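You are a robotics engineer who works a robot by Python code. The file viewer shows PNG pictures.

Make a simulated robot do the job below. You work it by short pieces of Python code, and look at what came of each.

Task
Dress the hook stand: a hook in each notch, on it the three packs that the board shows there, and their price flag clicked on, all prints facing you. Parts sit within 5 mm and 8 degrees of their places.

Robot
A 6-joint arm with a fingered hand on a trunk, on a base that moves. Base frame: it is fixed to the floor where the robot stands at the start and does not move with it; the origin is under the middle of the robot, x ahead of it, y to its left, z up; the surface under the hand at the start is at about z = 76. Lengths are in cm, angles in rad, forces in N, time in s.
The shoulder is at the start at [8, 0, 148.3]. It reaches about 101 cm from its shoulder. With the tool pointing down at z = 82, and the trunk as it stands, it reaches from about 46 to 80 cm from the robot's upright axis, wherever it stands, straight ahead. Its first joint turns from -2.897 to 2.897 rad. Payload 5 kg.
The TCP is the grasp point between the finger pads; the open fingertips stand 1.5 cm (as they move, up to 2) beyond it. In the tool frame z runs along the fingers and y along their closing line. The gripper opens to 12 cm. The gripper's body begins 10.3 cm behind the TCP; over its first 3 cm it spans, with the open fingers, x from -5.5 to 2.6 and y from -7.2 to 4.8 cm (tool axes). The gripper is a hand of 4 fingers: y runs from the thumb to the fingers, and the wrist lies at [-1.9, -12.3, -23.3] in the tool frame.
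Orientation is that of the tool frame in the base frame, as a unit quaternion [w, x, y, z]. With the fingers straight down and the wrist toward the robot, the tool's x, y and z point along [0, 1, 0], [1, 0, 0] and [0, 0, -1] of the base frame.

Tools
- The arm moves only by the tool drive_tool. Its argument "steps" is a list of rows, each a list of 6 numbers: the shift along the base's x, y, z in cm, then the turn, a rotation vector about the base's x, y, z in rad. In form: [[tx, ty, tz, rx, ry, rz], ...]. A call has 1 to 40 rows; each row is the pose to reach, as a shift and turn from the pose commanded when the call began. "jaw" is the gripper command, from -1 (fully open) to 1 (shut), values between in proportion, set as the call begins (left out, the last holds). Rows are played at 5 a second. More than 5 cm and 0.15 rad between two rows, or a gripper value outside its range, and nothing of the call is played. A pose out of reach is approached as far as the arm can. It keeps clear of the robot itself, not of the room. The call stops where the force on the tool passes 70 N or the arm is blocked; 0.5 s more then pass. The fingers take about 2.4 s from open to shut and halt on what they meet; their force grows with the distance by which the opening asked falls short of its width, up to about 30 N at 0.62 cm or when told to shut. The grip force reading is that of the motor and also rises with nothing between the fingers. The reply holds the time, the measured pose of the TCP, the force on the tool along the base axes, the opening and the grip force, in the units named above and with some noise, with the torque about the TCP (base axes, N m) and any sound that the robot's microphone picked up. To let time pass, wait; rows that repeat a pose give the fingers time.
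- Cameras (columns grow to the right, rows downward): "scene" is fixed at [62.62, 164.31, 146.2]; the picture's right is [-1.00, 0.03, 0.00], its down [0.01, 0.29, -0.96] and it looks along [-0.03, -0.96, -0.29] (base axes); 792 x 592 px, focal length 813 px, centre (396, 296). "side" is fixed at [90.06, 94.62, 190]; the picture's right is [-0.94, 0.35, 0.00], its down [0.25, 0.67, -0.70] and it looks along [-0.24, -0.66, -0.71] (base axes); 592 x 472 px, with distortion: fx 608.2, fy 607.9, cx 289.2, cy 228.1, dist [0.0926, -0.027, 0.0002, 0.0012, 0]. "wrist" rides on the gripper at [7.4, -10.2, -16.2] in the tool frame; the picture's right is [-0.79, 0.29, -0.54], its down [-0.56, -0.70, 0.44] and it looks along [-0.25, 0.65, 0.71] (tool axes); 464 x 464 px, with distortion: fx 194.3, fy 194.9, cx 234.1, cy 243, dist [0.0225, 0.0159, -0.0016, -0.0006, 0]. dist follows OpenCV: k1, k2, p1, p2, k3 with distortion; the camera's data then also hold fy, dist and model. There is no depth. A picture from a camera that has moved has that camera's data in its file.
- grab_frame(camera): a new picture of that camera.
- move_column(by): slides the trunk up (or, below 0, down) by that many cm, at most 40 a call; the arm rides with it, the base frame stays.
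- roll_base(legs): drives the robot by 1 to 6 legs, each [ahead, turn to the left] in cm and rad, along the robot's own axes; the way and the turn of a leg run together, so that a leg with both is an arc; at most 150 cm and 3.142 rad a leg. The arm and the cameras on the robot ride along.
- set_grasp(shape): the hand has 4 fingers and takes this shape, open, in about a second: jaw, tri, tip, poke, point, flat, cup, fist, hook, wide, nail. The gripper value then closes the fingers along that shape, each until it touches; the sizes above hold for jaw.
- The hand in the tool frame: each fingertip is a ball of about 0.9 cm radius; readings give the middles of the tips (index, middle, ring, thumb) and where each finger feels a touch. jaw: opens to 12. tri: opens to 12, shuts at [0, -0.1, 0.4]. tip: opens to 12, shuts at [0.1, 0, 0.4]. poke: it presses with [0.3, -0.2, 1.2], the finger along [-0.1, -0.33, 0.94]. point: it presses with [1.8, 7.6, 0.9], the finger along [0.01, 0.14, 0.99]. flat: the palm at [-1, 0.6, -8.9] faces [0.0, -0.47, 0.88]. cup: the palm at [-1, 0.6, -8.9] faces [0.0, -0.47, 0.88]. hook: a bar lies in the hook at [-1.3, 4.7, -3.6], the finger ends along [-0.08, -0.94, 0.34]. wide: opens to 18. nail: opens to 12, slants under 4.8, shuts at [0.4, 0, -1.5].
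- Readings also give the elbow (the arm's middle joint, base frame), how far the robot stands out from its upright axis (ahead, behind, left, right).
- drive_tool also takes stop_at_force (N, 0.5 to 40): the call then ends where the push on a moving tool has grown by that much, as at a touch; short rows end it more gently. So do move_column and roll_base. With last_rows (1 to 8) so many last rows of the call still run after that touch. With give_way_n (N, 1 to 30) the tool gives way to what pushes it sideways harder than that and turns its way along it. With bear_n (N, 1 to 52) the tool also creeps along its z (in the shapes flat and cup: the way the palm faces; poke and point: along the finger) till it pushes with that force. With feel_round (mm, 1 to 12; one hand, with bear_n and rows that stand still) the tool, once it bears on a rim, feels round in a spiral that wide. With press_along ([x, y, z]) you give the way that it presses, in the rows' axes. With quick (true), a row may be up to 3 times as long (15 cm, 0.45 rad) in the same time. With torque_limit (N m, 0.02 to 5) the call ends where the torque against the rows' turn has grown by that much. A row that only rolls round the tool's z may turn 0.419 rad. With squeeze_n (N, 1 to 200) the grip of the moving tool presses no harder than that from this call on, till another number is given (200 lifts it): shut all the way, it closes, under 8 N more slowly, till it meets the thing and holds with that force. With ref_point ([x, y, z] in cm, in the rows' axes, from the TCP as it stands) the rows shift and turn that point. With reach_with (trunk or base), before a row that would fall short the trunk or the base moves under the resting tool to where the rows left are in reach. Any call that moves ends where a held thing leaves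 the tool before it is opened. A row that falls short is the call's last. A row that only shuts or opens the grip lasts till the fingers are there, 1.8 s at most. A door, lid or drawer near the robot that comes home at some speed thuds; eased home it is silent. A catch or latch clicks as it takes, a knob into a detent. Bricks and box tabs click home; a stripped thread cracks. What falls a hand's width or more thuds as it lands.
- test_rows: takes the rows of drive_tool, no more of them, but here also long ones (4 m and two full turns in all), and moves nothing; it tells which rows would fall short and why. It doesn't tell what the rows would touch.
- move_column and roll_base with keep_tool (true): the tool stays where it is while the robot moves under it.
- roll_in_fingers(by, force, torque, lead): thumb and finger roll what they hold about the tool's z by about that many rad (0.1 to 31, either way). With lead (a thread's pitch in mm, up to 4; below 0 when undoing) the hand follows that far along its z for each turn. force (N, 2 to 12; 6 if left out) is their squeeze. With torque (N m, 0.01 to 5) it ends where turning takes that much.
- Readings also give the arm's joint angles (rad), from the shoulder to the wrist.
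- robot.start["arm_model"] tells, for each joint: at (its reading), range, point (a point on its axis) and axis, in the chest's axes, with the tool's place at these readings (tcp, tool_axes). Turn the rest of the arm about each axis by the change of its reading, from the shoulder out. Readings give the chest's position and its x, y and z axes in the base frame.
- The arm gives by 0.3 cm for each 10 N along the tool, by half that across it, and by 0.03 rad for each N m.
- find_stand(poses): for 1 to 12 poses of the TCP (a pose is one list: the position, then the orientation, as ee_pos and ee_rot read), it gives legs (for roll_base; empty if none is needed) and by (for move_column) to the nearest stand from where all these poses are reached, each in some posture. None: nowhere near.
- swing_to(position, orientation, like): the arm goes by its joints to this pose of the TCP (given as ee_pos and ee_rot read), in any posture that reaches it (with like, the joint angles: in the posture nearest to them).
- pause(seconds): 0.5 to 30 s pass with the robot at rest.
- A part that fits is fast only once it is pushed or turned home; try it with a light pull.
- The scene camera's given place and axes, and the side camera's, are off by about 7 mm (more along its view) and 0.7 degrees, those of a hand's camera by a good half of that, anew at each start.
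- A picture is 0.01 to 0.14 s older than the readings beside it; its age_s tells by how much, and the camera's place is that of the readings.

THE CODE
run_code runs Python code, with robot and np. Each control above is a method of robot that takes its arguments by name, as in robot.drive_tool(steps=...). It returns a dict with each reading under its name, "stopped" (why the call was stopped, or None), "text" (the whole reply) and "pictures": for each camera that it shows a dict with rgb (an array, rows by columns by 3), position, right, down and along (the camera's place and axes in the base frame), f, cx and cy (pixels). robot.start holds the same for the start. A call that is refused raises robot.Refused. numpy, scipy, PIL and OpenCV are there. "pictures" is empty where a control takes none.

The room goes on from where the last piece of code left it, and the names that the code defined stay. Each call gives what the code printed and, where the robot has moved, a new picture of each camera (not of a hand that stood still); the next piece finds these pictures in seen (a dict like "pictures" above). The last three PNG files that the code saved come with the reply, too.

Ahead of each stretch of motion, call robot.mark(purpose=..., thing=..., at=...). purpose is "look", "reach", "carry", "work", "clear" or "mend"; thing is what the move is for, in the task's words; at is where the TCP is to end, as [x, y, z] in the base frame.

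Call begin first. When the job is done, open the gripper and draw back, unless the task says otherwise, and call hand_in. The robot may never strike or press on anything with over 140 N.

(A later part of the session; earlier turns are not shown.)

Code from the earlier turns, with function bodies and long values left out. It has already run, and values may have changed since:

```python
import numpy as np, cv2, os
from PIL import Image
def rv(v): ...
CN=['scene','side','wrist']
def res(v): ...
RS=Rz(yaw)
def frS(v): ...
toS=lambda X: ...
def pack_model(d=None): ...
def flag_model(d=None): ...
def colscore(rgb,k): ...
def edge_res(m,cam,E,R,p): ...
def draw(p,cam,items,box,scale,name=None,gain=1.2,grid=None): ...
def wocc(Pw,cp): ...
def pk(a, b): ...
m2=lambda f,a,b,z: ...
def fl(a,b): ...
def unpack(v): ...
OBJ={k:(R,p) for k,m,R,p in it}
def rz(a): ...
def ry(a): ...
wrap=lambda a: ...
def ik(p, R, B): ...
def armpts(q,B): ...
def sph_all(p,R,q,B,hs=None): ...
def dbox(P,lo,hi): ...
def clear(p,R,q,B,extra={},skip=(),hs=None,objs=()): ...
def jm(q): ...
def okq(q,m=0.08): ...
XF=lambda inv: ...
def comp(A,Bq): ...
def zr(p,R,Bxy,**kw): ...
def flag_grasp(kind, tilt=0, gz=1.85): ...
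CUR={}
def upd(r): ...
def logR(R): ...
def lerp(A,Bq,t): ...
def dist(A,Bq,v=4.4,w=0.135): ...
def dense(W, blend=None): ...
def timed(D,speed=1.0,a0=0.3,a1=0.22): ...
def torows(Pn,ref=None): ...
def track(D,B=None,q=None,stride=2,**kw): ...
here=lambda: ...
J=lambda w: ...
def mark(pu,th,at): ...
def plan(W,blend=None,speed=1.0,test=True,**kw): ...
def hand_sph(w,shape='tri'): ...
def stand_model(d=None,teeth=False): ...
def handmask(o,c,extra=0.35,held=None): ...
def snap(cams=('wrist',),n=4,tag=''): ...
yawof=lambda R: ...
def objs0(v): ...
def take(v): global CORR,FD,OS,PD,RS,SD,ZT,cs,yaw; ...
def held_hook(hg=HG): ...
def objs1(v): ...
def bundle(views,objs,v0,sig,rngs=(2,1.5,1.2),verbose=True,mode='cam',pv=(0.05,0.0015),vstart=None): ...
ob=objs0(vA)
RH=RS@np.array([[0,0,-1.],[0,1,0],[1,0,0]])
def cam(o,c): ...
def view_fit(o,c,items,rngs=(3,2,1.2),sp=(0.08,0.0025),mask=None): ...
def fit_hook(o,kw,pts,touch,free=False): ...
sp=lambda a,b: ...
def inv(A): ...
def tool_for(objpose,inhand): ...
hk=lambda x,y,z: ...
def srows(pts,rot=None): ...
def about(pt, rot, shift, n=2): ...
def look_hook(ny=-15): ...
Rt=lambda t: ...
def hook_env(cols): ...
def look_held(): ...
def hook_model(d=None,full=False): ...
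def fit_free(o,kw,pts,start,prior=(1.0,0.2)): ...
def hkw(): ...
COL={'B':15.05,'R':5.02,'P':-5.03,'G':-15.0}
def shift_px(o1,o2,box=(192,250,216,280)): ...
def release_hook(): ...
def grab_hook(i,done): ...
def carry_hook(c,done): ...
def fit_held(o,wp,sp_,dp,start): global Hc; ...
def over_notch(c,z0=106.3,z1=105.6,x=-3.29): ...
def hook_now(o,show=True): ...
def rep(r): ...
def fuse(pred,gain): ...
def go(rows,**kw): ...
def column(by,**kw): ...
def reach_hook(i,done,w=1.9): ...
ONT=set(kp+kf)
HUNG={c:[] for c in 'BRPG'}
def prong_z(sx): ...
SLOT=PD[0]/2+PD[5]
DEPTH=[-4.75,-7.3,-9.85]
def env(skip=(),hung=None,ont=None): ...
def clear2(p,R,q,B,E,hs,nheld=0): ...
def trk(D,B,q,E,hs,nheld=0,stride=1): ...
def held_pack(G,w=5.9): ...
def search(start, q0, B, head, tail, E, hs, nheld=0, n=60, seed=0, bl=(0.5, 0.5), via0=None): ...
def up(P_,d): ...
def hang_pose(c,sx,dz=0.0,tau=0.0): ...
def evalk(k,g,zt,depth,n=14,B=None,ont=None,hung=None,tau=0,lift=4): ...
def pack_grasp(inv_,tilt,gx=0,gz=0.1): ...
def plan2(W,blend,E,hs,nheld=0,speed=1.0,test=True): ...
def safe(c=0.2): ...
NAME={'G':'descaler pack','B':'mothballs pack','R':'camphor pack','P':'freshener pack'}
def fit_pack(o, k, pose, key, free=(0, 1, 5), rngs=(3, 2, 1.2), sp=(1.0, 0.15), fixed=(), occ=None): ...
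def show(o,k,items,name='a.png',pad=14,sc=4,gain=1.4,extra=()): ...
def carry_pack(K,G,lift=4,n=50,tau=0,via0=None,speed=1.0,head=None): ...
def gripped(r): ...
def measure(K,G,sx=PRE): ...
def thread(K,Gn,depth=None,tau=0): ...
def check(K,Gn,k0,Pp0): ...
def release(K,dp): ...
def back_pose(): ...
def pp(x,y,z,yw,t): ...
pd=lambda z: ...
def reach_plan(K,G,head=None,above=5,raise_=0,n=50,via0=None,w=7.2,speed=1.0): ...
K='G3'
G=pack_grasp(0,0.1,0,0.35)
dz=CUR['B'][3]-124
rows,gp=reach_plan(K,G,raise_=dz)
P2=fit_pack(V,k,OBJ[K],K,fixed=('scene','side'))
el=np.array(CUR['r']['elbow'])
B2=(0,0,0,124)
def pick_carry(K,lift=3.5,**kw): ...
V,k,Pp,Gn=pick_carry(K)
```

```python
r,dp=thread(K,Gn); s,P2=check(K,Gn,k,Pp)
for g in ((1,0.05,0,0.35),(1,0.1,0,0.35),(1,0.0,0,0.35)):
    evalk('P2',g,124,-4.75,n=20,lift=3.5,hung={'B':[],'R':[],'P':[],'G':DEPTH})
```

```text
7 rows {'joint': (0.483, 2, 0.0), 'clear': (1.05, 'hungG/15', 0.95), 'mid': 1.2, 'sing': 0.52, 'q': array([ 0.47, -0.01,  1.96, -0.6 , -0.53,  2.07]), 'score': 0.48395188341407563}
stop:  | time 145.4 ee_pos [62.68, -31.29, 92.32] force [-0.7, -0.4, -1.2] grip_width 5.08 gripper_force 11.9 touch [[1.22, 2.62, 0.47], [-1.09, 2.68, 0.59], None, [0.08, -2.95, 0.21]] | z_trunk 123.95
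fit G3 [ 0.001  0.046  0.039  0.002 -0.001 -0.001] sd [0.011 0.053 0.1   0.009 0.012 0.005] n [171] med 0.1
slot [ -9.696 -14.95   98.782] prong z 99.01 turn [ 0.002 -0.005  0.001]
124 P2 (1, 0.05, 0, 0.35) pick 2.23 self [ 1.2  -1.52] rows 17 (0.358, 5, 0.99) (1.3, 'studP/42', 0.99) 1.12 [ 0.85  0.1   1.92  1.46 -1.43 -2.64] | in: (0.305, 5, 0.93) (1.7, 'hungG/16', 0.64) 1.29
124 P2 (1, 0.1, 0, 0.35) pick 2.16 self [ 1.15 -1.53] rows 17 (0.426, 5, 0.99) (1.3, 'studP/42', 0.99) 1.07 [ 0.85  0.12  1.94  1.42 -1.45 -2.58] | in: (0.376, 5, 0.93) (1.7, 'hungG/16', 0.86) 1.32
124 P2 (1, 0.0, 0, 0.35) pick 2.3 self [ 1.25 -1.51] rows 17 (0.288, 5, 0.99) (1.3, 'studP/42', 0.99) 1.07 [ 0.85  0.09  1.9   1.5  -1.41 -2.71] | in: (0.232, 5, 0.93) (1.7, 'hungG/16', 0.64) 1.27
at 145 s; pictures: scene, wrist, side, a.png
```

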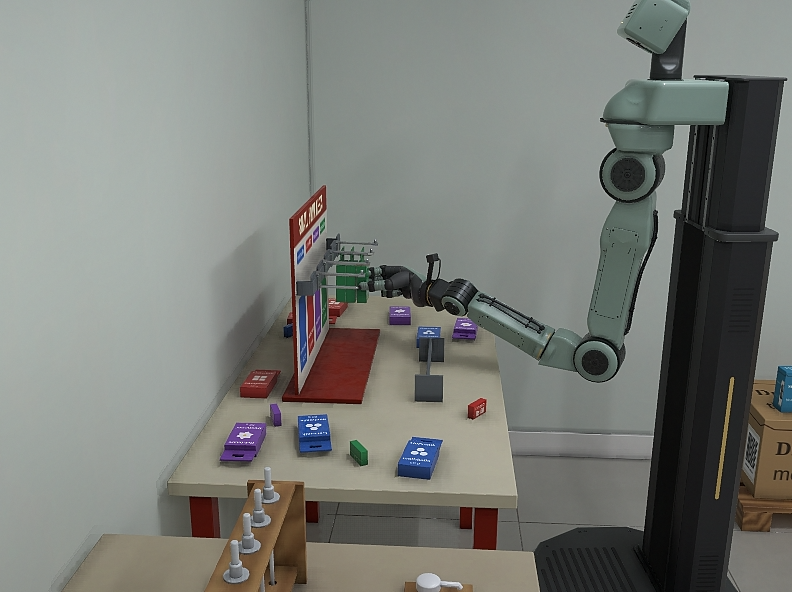

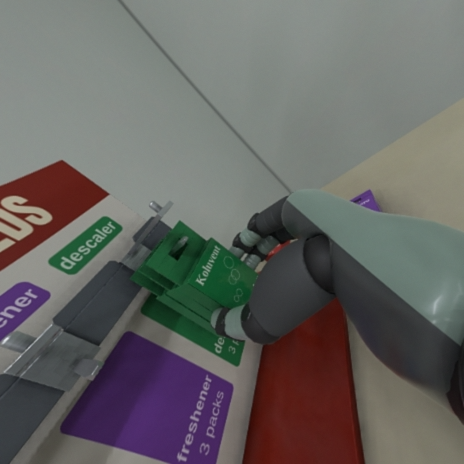

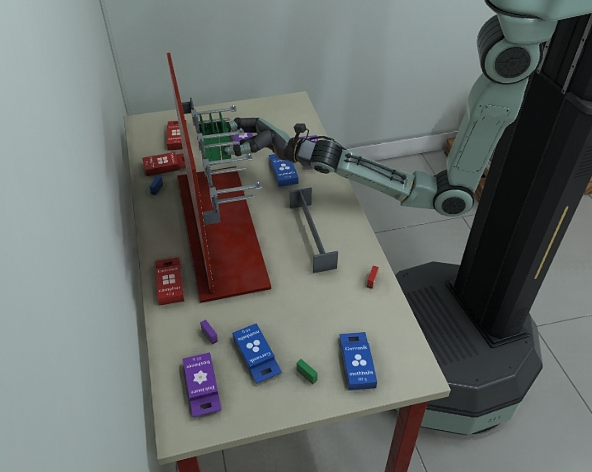

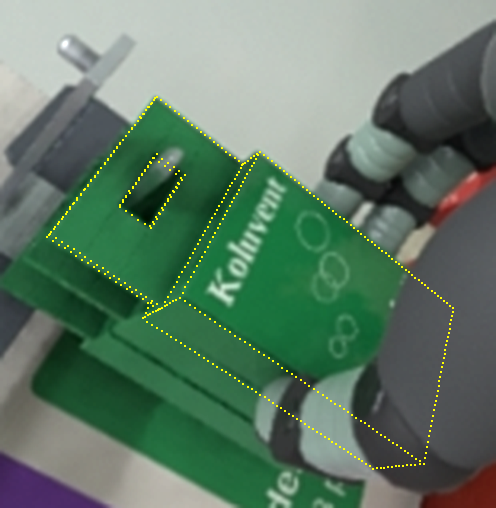

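```python
r=release(K,dp)
K='P2'; G=pack_grasp(1,0.08,0,0.35)
rows,gp=reach_plan(K,G); safe()
mark('reach',NAME['P'],gp[1]); r=go(rows); assert not r['stopped']
print(comp(inv(OBJ[K]),here())[1],G[1])
```

```text
stop:  | time 146.8 ee_pos [62.63, -31.29, 92.35] force [-0.5, -0.2, -0.3] mean force [0.33, 0.06, -0.35] grip_width 7.09 gripper_force 0.1 | z_trunk 123.95
21 rows {'joint': (0.407, 4, 0.88), 'clear': (0.49, 'hungG/15', 0.0), 'mid': 3.2, 'sing': 0.47, 'q': array([ 1.02,  0.69,  1.17,  0.57, -1.53, -0.88]), 'score': 0.8166666666666667}
stop:  | time 151.7 ee_pos [53.36, -49.98, 77.74] force [0.3, 0.6, 0.1] grip_width 7.11 gripper_force 0.1 | z_trunk 123.95
[0.111 0.143 0.71 ] [0.034 0.1   0.769]
at 152 s; pictures: scene, wrist, side
```

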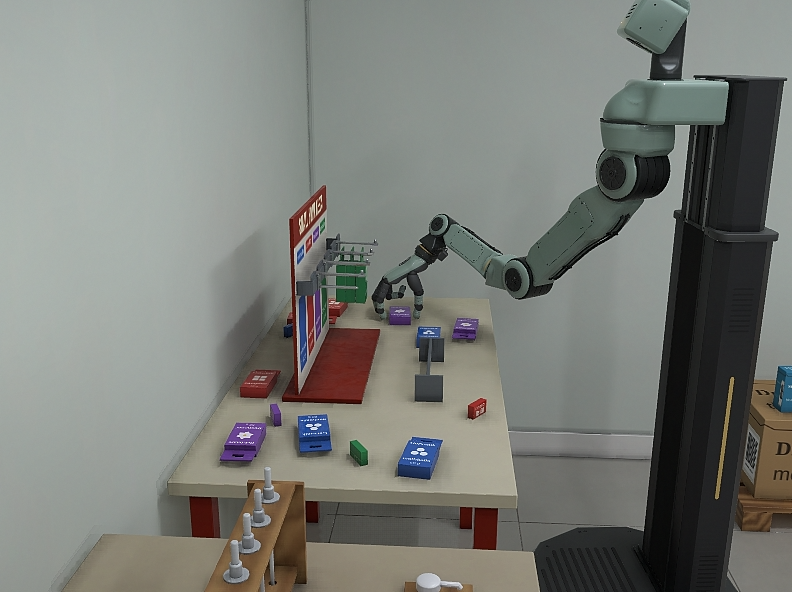

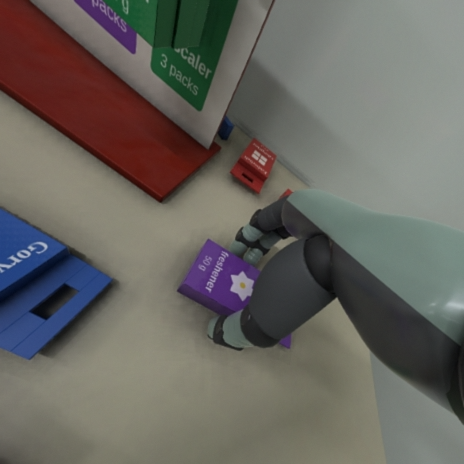

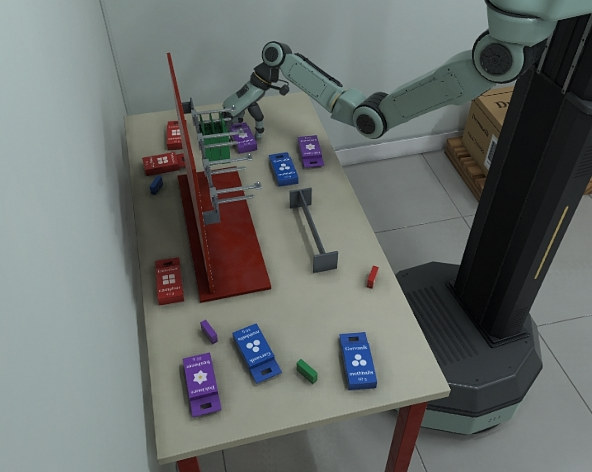

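```python
V,k,Pp,Gn=pick_carry(K)
```

```text
22 rows {'joint': (0.402, 5, 0.99), 'clear': (1.3, 'studP/42', 0.99), 'mid': 2.5, 'sing': 0.82, 'q': array([ 0.85,  0.11,  1.94,  1.43, -1.44, -2.6 ]), 'score': 0.9987930139297188}
stop:  | time 153.4 ee_pos [53.34, -50.02, 77.71] force [-0.6, 0.2, -0.3] mean force [0.05, -0.08, 0.25] grip_width 5.22 gripper_force 12.2 touch [[1.25, 2.8, 0.5], [-1.18, 2.77, 0.38], None, [0.01, -3.05, 0.32]] | z_trunk 123.95
stop:  | time 158.3 ee_pos [58.98, -20.51, 92.45] force [0.3, 0.4, -1.3] grip_width 5.22 gripper_force 11.9 touch [[1.04, 2.81, 0.52], [-1.11, 2.86, 0.42], None, [0.01, -3.04, 0.24]] | z_trunk 123.95
view [-0.174  0.023 -0.07   0.001  0.001  0.001] med 0.18 145
fit P2 [-0.246  0.075  0.209 -0.015 -0.007 -0.008] sd [0.036 0.038 0.044 0.009 0.009 0.01 ] n [51, 36, 18] med 0.13
slot [-14.842  -5.011  98.744] vs prong -5.03 98.95 turn [ 0.007 -0.008 -0.016]
at 158 s; pictures: scene, wrist, side, a.png
```

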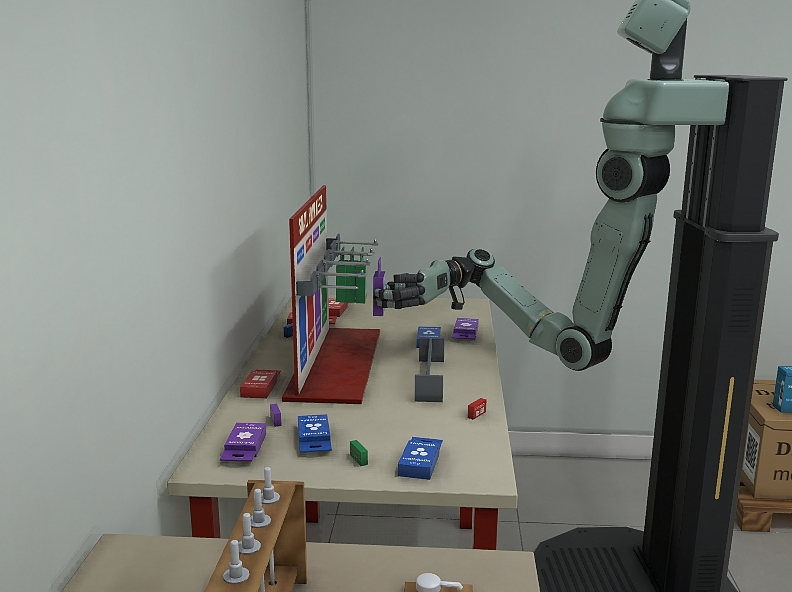

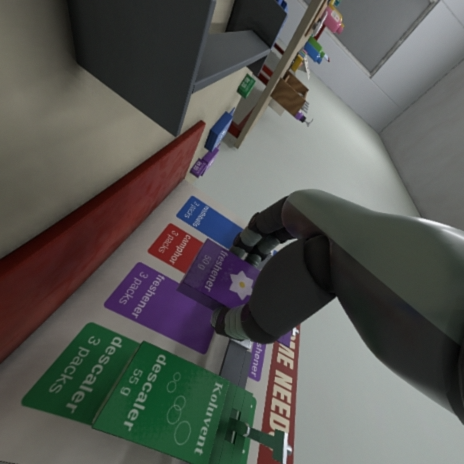

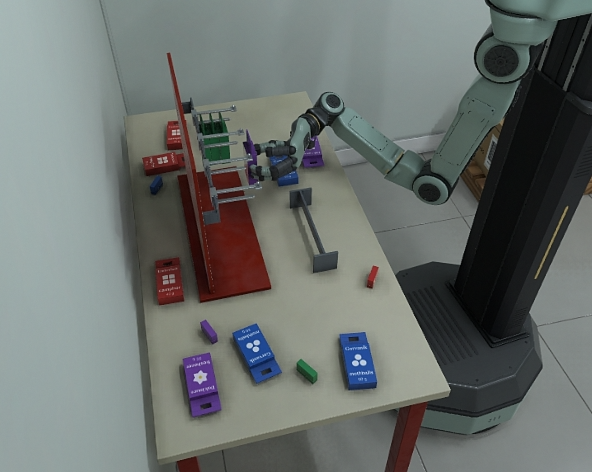

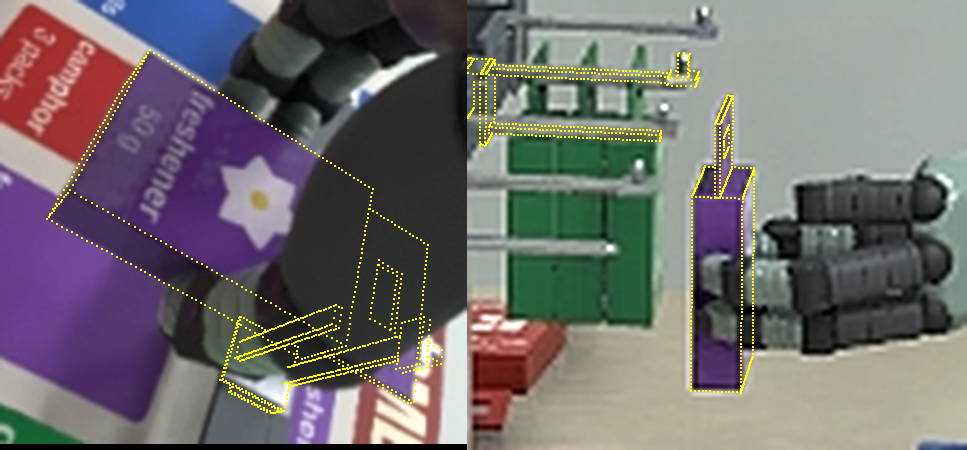

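```python
def check2(K,Gn,k0,Pp0):
    c=K[0]; V=snap(CN,3,'on '+K); k=cam(V,'wrist'); Pp=comp((k.R,k.p),comp(inv((k0.R,k0.p)),Pp0))
    P2=fit_pack(V,k,Pp,K,free=range(6),rngs=(4,2,1.2),sp=(0.5,0.08),fixed=('scene','side')); s=toS(P2[1]+P2[0]@[SLOT,0,0]); print('slot',s,'prong z',round(prong_z(s[0]),2),'turn',logR(RS.T@P2[0]@RH.T@RS))
    a=show(V,k,[(pack_model(),*P2)],None,extra=[frS([-13.6,COL[c],102])],sc=2.6); out=[a]
    for cn in ('scene','side'):
        u=cam(V,cn).proj(frS([-7,COL[c],97])).astype(int); out.append(draw(V[cn],cam(V,cn),[],(u[0]-36,u[1]-40,u[0]+40,u[1]+40),6,None,1.3))
    h=max(z.shape[0] for z in out); Image.fromarray(np.hstack([np.pad(z,((0,h-z.shape[0]),(0,0),(0,0))) for z in out])).save('a.png'); return s,P2
r,dp=thread(K,Gn); s,P2=check2(K,Gn,k,Pp)
```

```text
12 rows {'joint': (0.357, 5, 0.95), 'clear': (1.35, 'prongP/11', 0.67), 'mid': 1.3, 'sing': 1.33, 'q': array([ 0.71,  0.31,  1.68,  1.37, -1.33, -2.64]), 'score': 0.5394605576448068}
stop:  | time 162.7 ee_pos [68.87, -21.52, 92.46] force [0.0, -0.5, -1.4] grip_width 5.16 gripper_force 12.4 touch [[1.14, 2.84, 0.53], [-1.13, 2.75, 0.41], None, [0.02, -3.08, 0.24]] | z_trunk 123.95
fit P2 [-0.056 -0.101  0.172 -0.006  0.011  0.015] sd [0.023 0.053 0.046 0.012 0.007 0.009] n [72, 38, 11] med 0.12
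slot [-4.781 -4.933 98.902] prong z 99.13 turn [-0.017  0.009 -0.004]
at 163 s; pictures: scene, wrist, side, a.png
```

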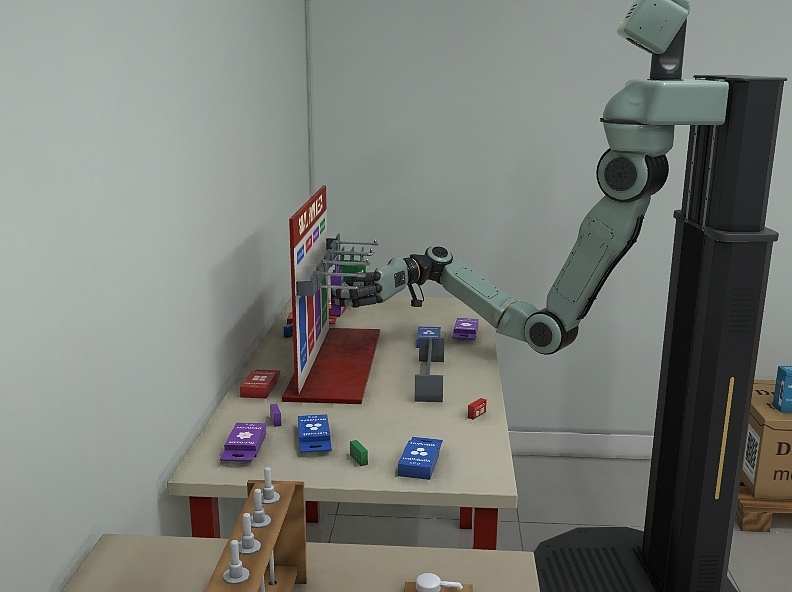

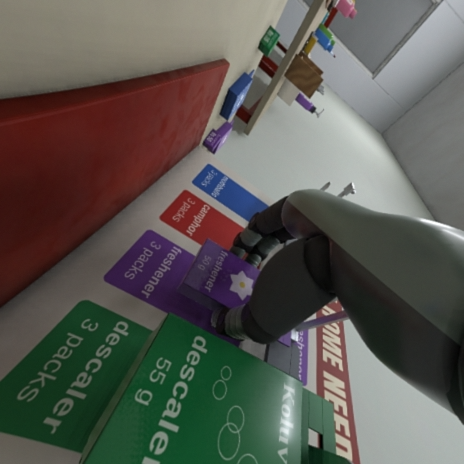

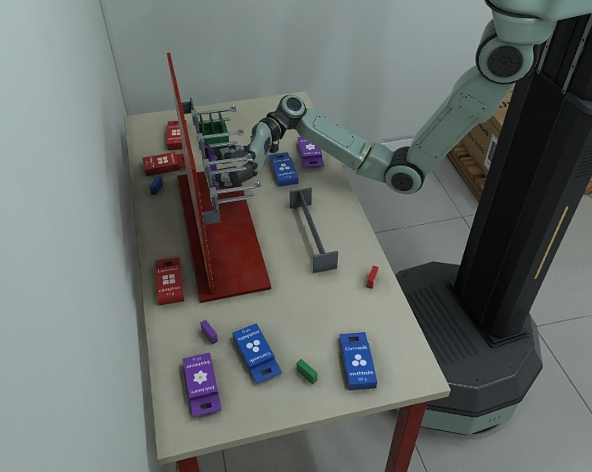

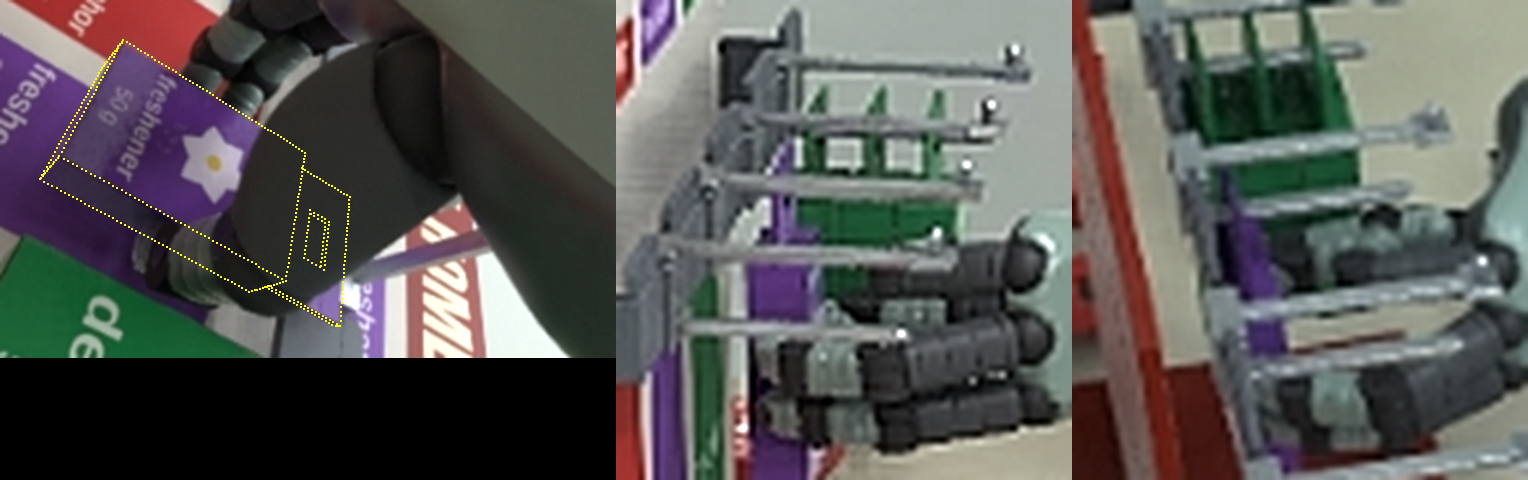

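```python
r=release(K,dp)
for g in ((0,0.1,0,0.35),(0,0.2,0,0.35),(0,0.0,0,0.35)):
    evalk('P3',g,124,-7.3,n=20,lift=3.5)
for g in ((0,0.0,0,0.35),(0,0.1,0,0.35),(0,-0.1,0,0.35)):
    evalk('P1',g,124,-9.85,n=20,lift=3.5,hung={'B':[],'R':[],'P':DEPTH[:2],'G':DEPTH},ont=ONT-{'P3'})
```

```text
stop:  | time 164.3 ee_pos [68.85, -21.53, 92.45] force [-1.4, 0.4, -0.1] mean force [-0.13, -0.06, -0.09] grip_width 7.19 gripper_force 0.0 | z_trunk 123.95
124 P3 (0, 0.1, 0, 0.35) pick 1.39 B3t/0 [ 2.06 -1.7 ] rows 17 (0.248, 2, 0.69) (0.54, 'column', 0.88) 0.7 [ 0.21 -0.18  2.14 -0.91 -0.71  2.33] | in: (0.425, 2, 0.0) (0.13, 'hungG/6', 0.9) 0.71
124 P3 (0, 0.2, 0, 0.35) pick 1.39 B3t/0 [ 2.11 -1.64] rows 17 (0.232, 2, 0.74) (1.3, 'studP/42', 0.99) 0.82 [ 0.21 -0.15  2.19 -0.78 -0.83  2.14] | in: (0.374, 2, 0.0) (0.13, 'hungG/6', 0.9) 0.83
124 P3 (0, 0.0, 0, 0.35) pick 1.4 B3t/0 [ 2.   -1.75] rows 22 (0.071, 4, 0.51) (0.32, 'column', 0.93) 0.62 [ 0.21 -0.19  2.08 -1.09 -0.62  2.57] | in: (0.406, 5, 0.9) (0.13, 'hungG/6', 0.9) 0.62
124 P1 (0, 0.0, 0, 0.35) pick 2.59 table/0 [ 0.69 -1.05] rows 18 (0.391, 2, 0.0) (0.23, 'column', 0.91) 0.62 [ 0.21 -0.19  2.08 -1.09 -0.62  2.57] | in: (0.413, 5, 0.86) (0.9, 'hungG/6', 0.86) 0.62
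124 P1 (0, 0.1, 0, 0.35) pick 2.48 table/0 [ 0.57 -1.04] rows 18 (0.268, 2, 0.0) (0.83, 'column', 0.91) 0.71 [ 0.21 -0.18  2.14 -0.91 -0.71  2.33] | in: (0.425, 2, 0.0) (0.97, 'hungG/6', 0.86) 0.71
124 P1 (0, -0.1, 0, 0.35) pick 2.48 table/5 [ 0.78 -1.04] rows 18 (0.137, 5, 0.97) (-0.04, 'column', 0.87) 0.56 [ 0.21 -0.19  2.01 -1.32 -0.56  2.86] | in: (0.131, 5, 0.86) (0.8, 'hungG/6', 0.86) 0.56
at 164 s; pictures: scene, wrist, side
```

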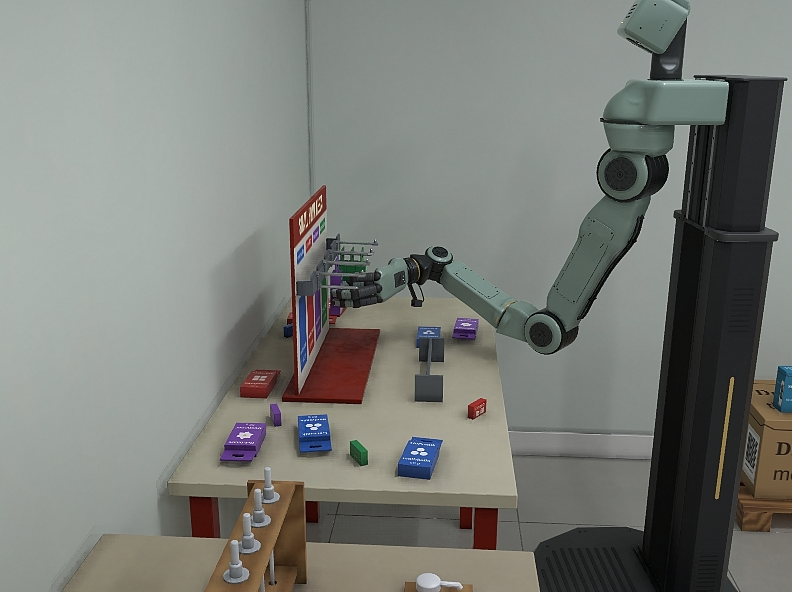

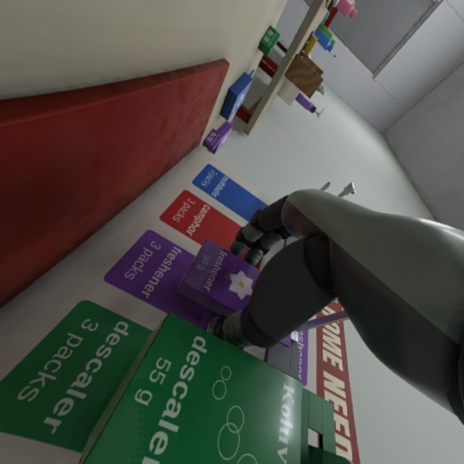

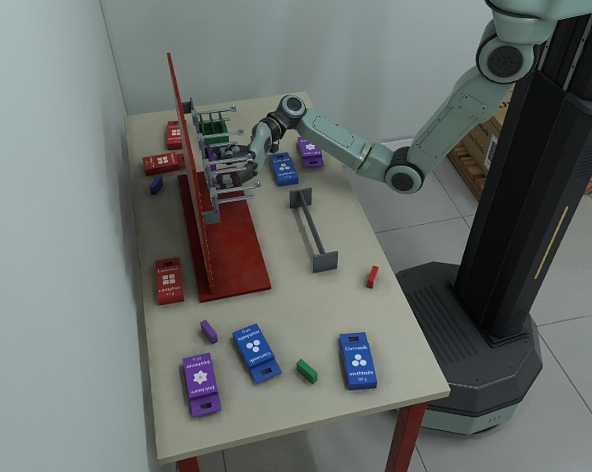

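```python
K='P3'; G=pack_grasp(0,0.2,0,0.35)
rows,gp=reach_plan(K,G,n=70)
```

```text
22 rows {'joint': (0.233, 2, 0.73), 'clear': (0.57, 'hungP/15', 0.0), 'mid': 2.5, 'sing': 1.0, 'q': array([ 1.11,  0.1 ,  2.11,  0.38, -1.64, -0.82]), 'score': 0.95}
at 164 s; pictures: scene, wrist, side
```

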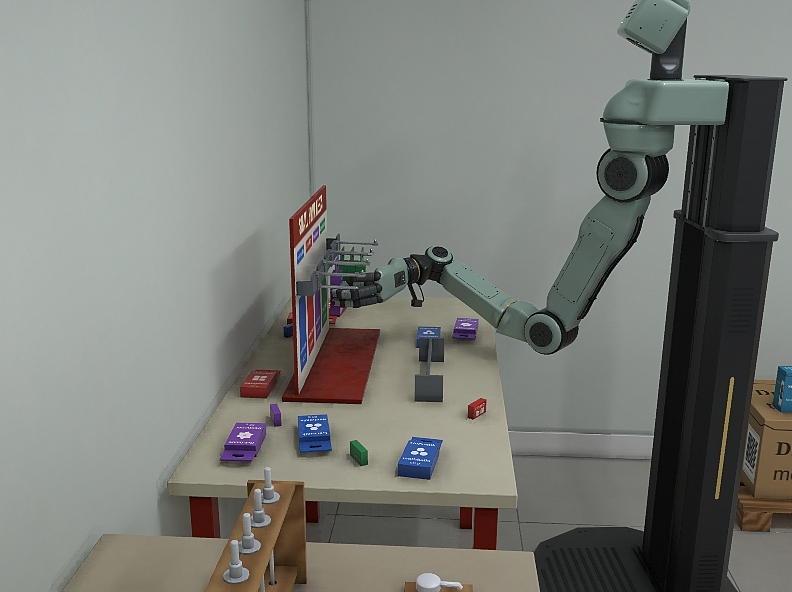

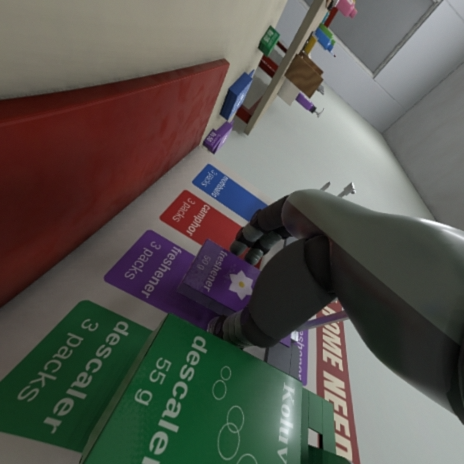

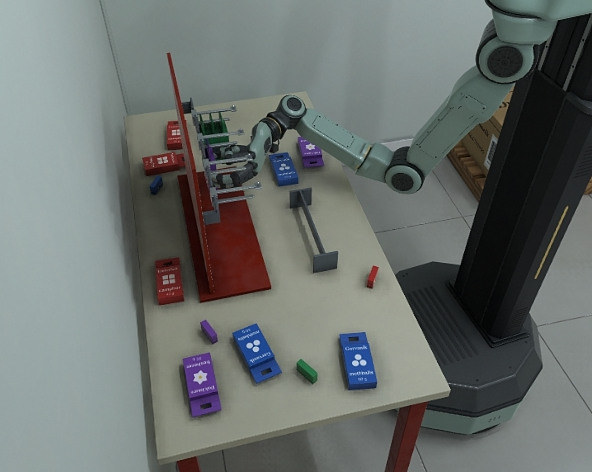

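```python
def do_reach(K,rows,gp,G):
    safe(); mark('reach',NAME[K[0]],gp[1]); r=go(rows); assert not r['stopped']
    e=comp(inv(OBJ[K]),here())[1]-G[1]; print('grasp error',e); assert abs(e).max()<0.3 and abs(np.array(r['force'])).max()<3.5
    return r
do_reach(K,rows,gp,G)
V,k,Pp,Gn=pick_carry(K,n=70)
```

```text
stop:  | time 169.0 ee_pos [36.27, -38.75, 77.91] force [0.1, -0.1, -0.7] grip_width 7.24 gripper_force 0.0 | z_trunk 123.95
grasp error [-0.03  -0.035  0.039]
21 rows {'joint': (0.234, 2, 0.73), 'clear': (1.3, 'studP/42', 0.99), 'mid': 2.4, 'sing': 0.82, 'q': array([ 0.21, -0.15,  2.19, -0.78, -0.83,  2.14]), 'score': 0.9654155839926218}
stop:  | time 170.3 ee_pos [36.2, -38.77, 77.92] force [-0.3, 0.4, -0.2] mean force [-0.1, 0.08, -0.07] grip_width 5.26 gripper_force 12.0 touch [[1.1, 2.83, 0.48], [-1.13, 2.83, 0.5], None, [-0.03, -2.98, 0.46]] | z_trunk 123.95
stop:  | time 175.0 ee_pos [58.86, -20.76, 92.26] force [0.0, -0.7, -2.2] grip_width 5.11 gripper_force 12.3 touch [[1.13, 2.76, 0.49], [-1.27, 2.7, 0.41], None, [-0.11, -3.05, 0.28]] | z_trunk 123.95
view [-0.163  0.027  0.033 -0.001  0.001 -0.001] med 0.16 126
fit P3 [-0.162 -0.009  0.184  0.005  0.01   0.007] sd [0.022 0.035 0.038 0.008 0.009 0.006] n [121, 37, 21] med 0.11
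slot [-14.701  -4.968  98.764] vs prong -5.03 98.95 turn [-0.01   0.01   0.004]
at 175 s; pictures: scene, wrist, side, a.png
```

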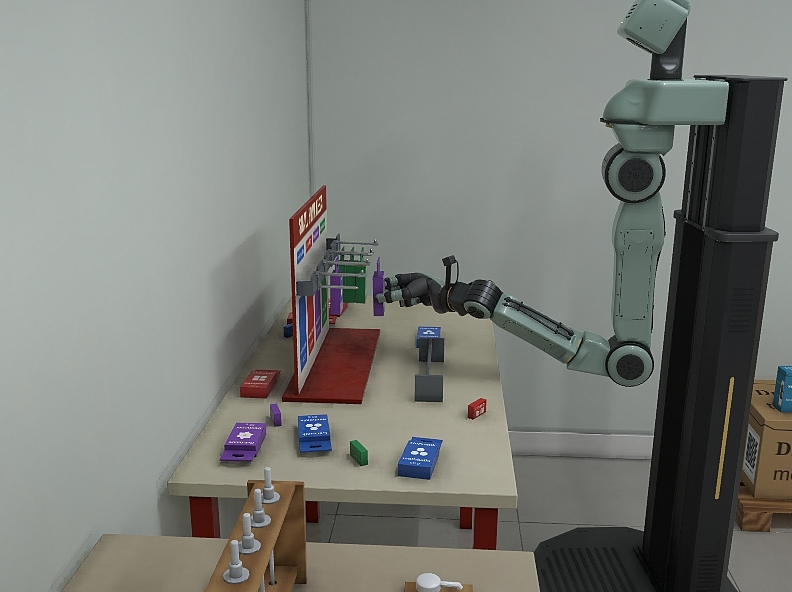

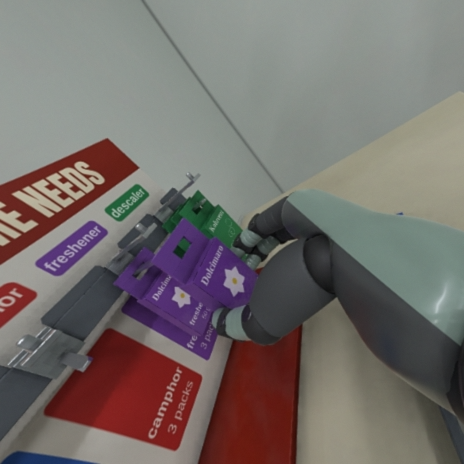

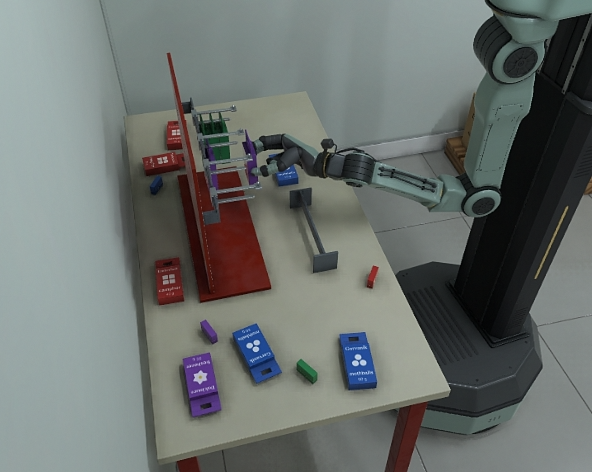

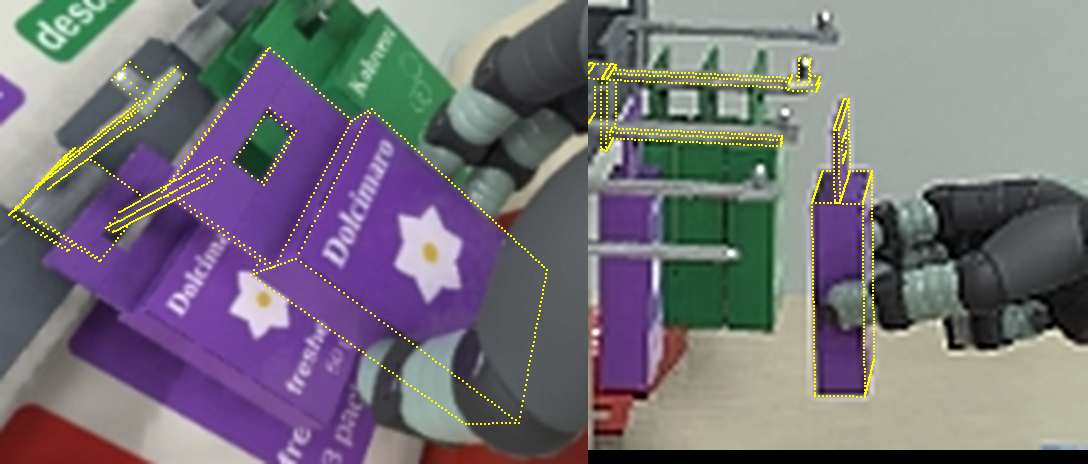

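```python
r,dp=thread(K,Gn); s,P2=check2(K,Gn,k,Pp)
```

```text
10 rows {'joint': (0.375, 2, 0.0), 'clear': (0.37, 'hungG/7', 0.95), 'mid': 0.6, 'sing': 0.83, 'q': array([ 0.18,  0.03,  2.  , -0.82, -0.83,  2.19]), 'score': 0.22627275747838455}
stop:  | time 178.5 ee_pos [66.2, -21.5, 92.29] force [1.1, 0.1, -0.6] grip_width 5.17 gripper_force 11.9 touch [[1.1, 2.7, 0.43], [-1.09, 2.71, 0.51], None, [0.0, -2.97, 0.36]] | z_trunk 123.95
fit P3 [ 0.071  0.059  0.159  0.007 -0.015 -0.008] sd [0.023 0.028 0.044 0.009 0.008 0.006] n [122, 36, 23] med 0.12
slot [-7.335 -5.    98.842] prong z 99.07 turn [ 0.009 -0.015  0.011]
at 178 s; pictures: scene, wrist, side, a.png
```

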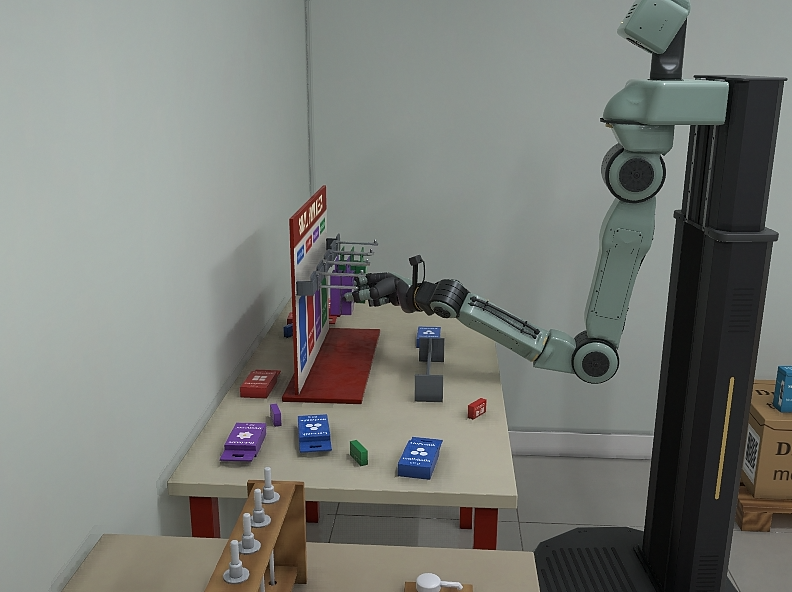

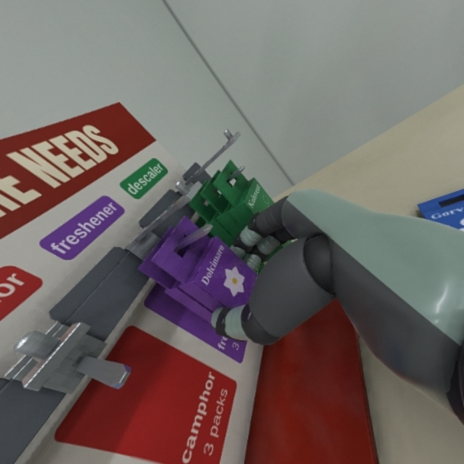

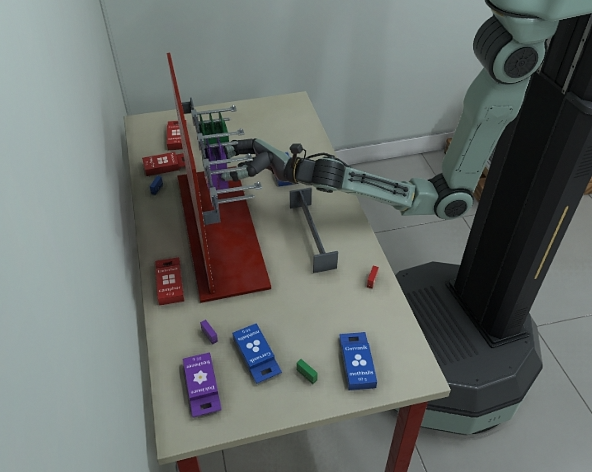

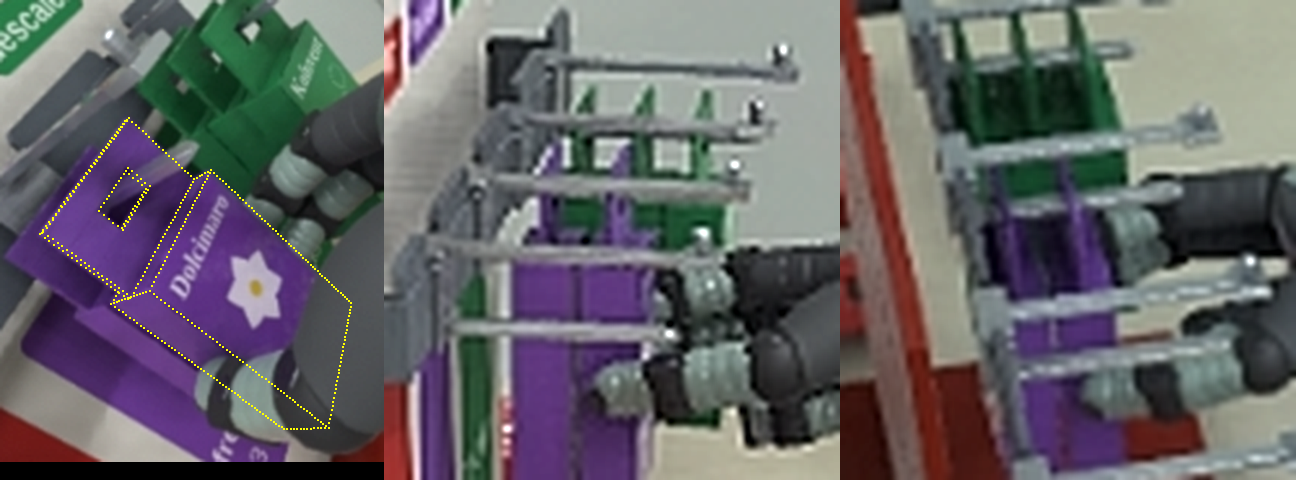

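```python
def release(K,dp,w=7.2):
    mark('clear',NAME[K[0]],CUR['p']+RS@[-17-dp,0,0]); HUNG[K[0]].append(dp)
    return go([[0]*6],jaw=J(w))
r=release(K,dp,6.7)
K='P1'; G=pack_grasp(0,0.1,0,0.35)
rows,gp=reach_plan(K,G,n=70,w=6.7)
```

```text
stop:  | time 180.1 ee_pos [66.18, -21.51, 92.28] force [0.5, 0.0, -0.2] mean force [0.05, -0.01, -0.18] grip_width 6.59 gripper_force 0.1 | z_trunk 123.95
22 rows {'joint': (0.266, 2, 0.99), 'clear': (0.31, 'hungG/6', 0.0), 'mid': 1.4, 'sing': 0.83, 'q': array([-0.38,  1.  ,  0.57, -0.41, -1.04,  0.55]), 'score': 0.5166666666666667}
at 180 s; pictures: scene, wrist, side
```

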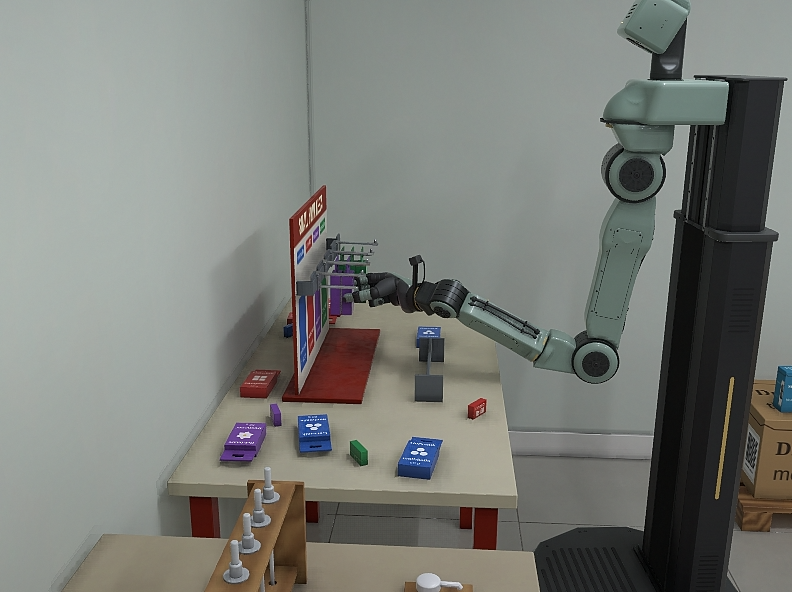

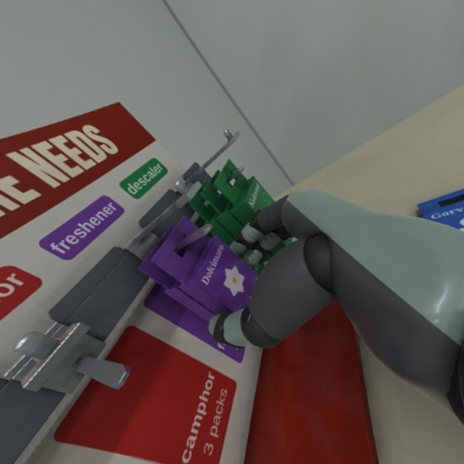

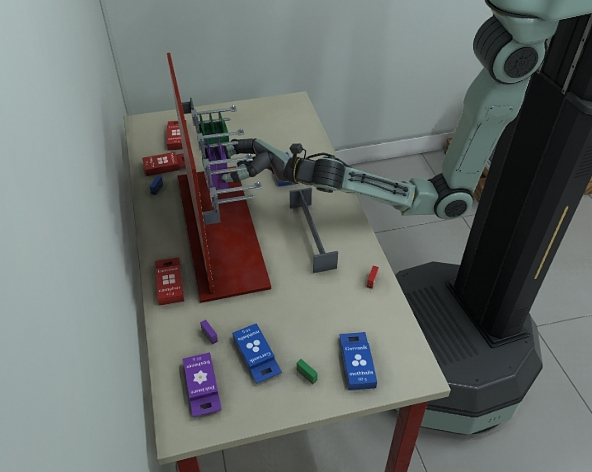

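```python
def prof(rows,E,hs,nheld=0):
    q=CUR['q']; out=[]
    for x in rows:
        x=np.array(x); R=rv(x[3:])@CUR['R']; p=CUR['p']+x[:3]; so=ik(p,R,CUR['B']); q=min([q+wrap(s_-q) for s_ in so],key=lambda s_:abs(s_-q).sum())
        c,k=clear2(p,R,q,CUR['B'],E,hs,nheld); out.append('%s %.1f %s'%(np.round(toS(p),0).astype(int),c,k))
    print(' | '.join(out))
prof(rows,env(),hand_sph(7.1))
```

```text
[-9 -5 92] 0.2 hungG/6 | [-11  -5  92] 1.4 hungG/6 | [-14  -5  92] 3.0 hungG/0 | [-16  -1  91] 2.7 column | [-15   3  90] 3.0 column | [-15   7  89] 4.3 column | [-14  11  88] 6.2 column | [-12  15  87] 6.9 prongB/3 | [-11  18  86] 4.8 prongB/4 | [-10  22  85] 5.2 prongB/4 | [-8 26 84] 4.2 board/0 | [-7 29 83] 2.8 B1/15 | [-5 32 83] 1.5 B1/15 | [-3 34 82] 1.3 B1/15 | [-2 36 82] 1.4 B1/15 | [ 0 38 82] 1.8 B1/15 | [ 2 40 82] 2.4 B1/15 | [ 4 41 82] 3.0 P1/0 | [ 5 42 82] 2.3 P1/0 | [ 6 43 80] 1.2 P1/15 | [ 6 43 78] 0.6 P1/15 | [ 6 43 78] 0.6 P1/15
at 180 s; pictures: none, as the robot has not moved
```

```python
def search(start,q0,B,head,tail,E,hs,nheld=0,n=60,seed=0,bl=(0.5,0.5),via0=None,want=3.2):
    rs=np.random.RandomState(seed); A=head[-1] if head else start; Z=tail[0]; best=None; x=np.zeros(6) if via0 is None else np.array(via0,float); sg=np.array([5,5,5,.25,.25,.25])
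    for i in range(n):
        y=x if i==0 else x+sg*rs.randn(6)*(1 if (best[0]<0.3 or i%3==0) else 0.35)
        m=lerp(A,Z,0.5); W=head+[(rv(y[3:])@m[0],m[1]+RS@y[:3])]+tail; blend=[bl[0]]*len(head)+[0.5]+[bl[1]]*(len(tail)-1)
        D=dense([start]+W,blend); t=trk(D,B,q0,E,hs,nheld,stride=3); Ls=sum(dist(D[j],D[j+1]) for j in range(len(D)-1))
        if 'clear' not in t: c=-20
        else: c=min(t['joint'][0]/0.15,1)+min(t['clear'][0]/0.6,1)+min(t['mid']/want,1)*0.8+min((t['sing']-0.15)/0.3,1)*0.5-0.015*Ls-0.003*np.linalg.norm(y/sg)
        if best is None or c>best[1]: best=(t['score'],c,W,blend,t,Ls); x=y
    return best[2],best[3],best[4],best[5]
rows,gp=reach_plan(K,G,n=70,w=7.1,above=7); prof(rows,env(),hand_sph(7.1))
```

```text
24 rows {'joint': (0.266, 2, 0.99), 'clear': (0.17, 'hungG/6', 0.0), 'mid': 3.8, 'sing': 0.83, 'q': array([-0.38,  1.  ,  0.57, -0.41, -1.04,  0.55]), 'score': 0.2833333333333334}
[-9 -5 92] 0.2 hungG/6 | [-11  -5  92] 1.5 hungG/6 | [-14  -5  92] 3.1 hungG/0 | [-16  -1  92] 3.2 column | [-15   3  91] 4.0 column | [-15   8  90] 5.7 prongR/1 | [-14  12  90] 5.5 prongR/1 | [-12  16  89] 5.0 prongB/2 | [-11  20  89] 4.2 prongB/2 | [-10  24  88] 5.3 prongB/7 | [-8 28 88] 5.8 board/0 | [-7 32 87] 5.3 B1/15 | [-5 35 87] 4.8 B1/15 | [-4 37 86] 4.5 B1/15 | [-2 39 86] 4.4 B1/15 | [-1 40 86] 4.4 B1/15 | [ 1 41 85] 4.6 B1/15 | [ 2 41 85] 4.9 B1/15 | [ 4 42 85] 5.4 B1/15 | [ 5 43 84] 4.8 P1/0 | [ 6 43 83] 3.3 P1/0 | [ 6 43 80] 1.2 P1/15 | [ 6 43 79] 0.6 P1/15 | [ 6 43 78] 0.6 P1/15
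at 180 s; pictures: scene, wrist, side
```

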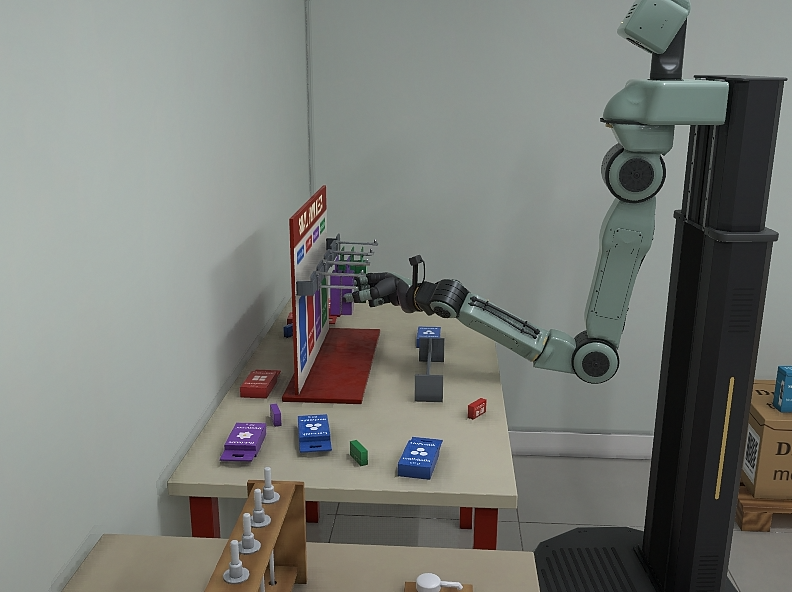

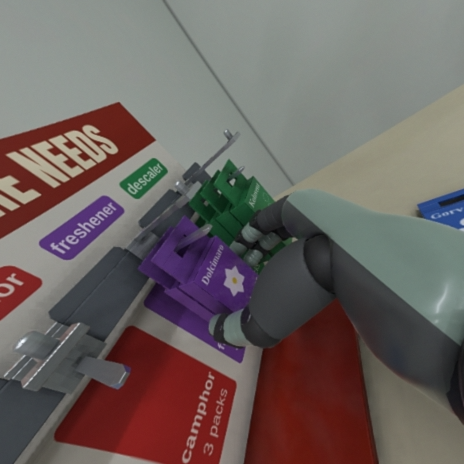

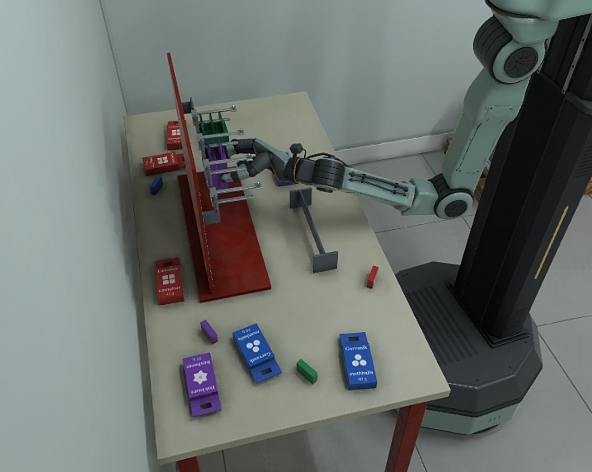

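```python
def do_reach(K,rows,gp,G,w=None,c=0.1):
    safe(c); mark('reach',NAME[K[0]],gp[1]); r=go(rows,**({} if w is None else {'jaw':J(w)})); assert not r['stopped']
    e=comp(inv(OBJ[K]),here())[1]-G[1]; print('grasp error',e); assert abs(e).max()<0.3 and abs(np.array(r['force'])).max()<3.5
    return r
do_reach(K,rows,gp,G,7.1)
G=comp(inv(OBJ[K]),here()); rows=carry_pack(K,G,lift=6,n=80); hs,nhd=held_pack(G); prof(rows,env(ont=ONT-{K}),hs,nhd)
```

```text
stop:  | time 185.4 ee_pos [85.34, 25.08, 77.92] force [0.8, -0.7, -1.1] grip_width 6.93 gripper_force 0.0 | z_trunk 123.95
grasp error [0.049 0.02  0.041]
22 rows {'joint': (0.276, 2, 0.0), 'clear': (0.66, 'column', 0.93), 'mid': 2.1, 'sing': 0.71, 'q': array([ 0.2 , -0.18,  2.14, -0.92, -0.72,  2.34]), 'score': 0.8371859043564518}
[ 6 43 79] 2.3 table/44 | [ 6 43 81] 3.6 fP/46 | [ 5 42 83] 3.0 fP/46 | [ 4 40 83] 2.5 fP/46 | [ 3 38 84] 2.2 fP/46 | [ 2 37 84] 2.4 B1/46 | [ 0 35 84] 2.7 B1/33 | [-1 33 84] 2.5 B1/15 | [-2 31 84] 2.5 B1/15 | [-3 29 84] 2.4 board/6 | [-5 26 84] 2.2 board/0 | [-6 23 85] 2.2 plate/46 | [-8 20 85] 2.7 plate/46 | [-10  16  86] 3.4 plate/46 | [-11  12  87] 4.1 prongB/41 | [-13   9  88] 3.9 prongR/41 | [-14   5  90] 1.2 prongR/41 | [-16   1  91] 1.9 column | [-17  -2  92] 0.9 column | [-17  -5  92] 0.7 column | [-16  -5  92] 1.8 studP/42 | [-15  -5  92] 1.3 studP/42
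at 185 s; pictures: scene, wrist, side
```

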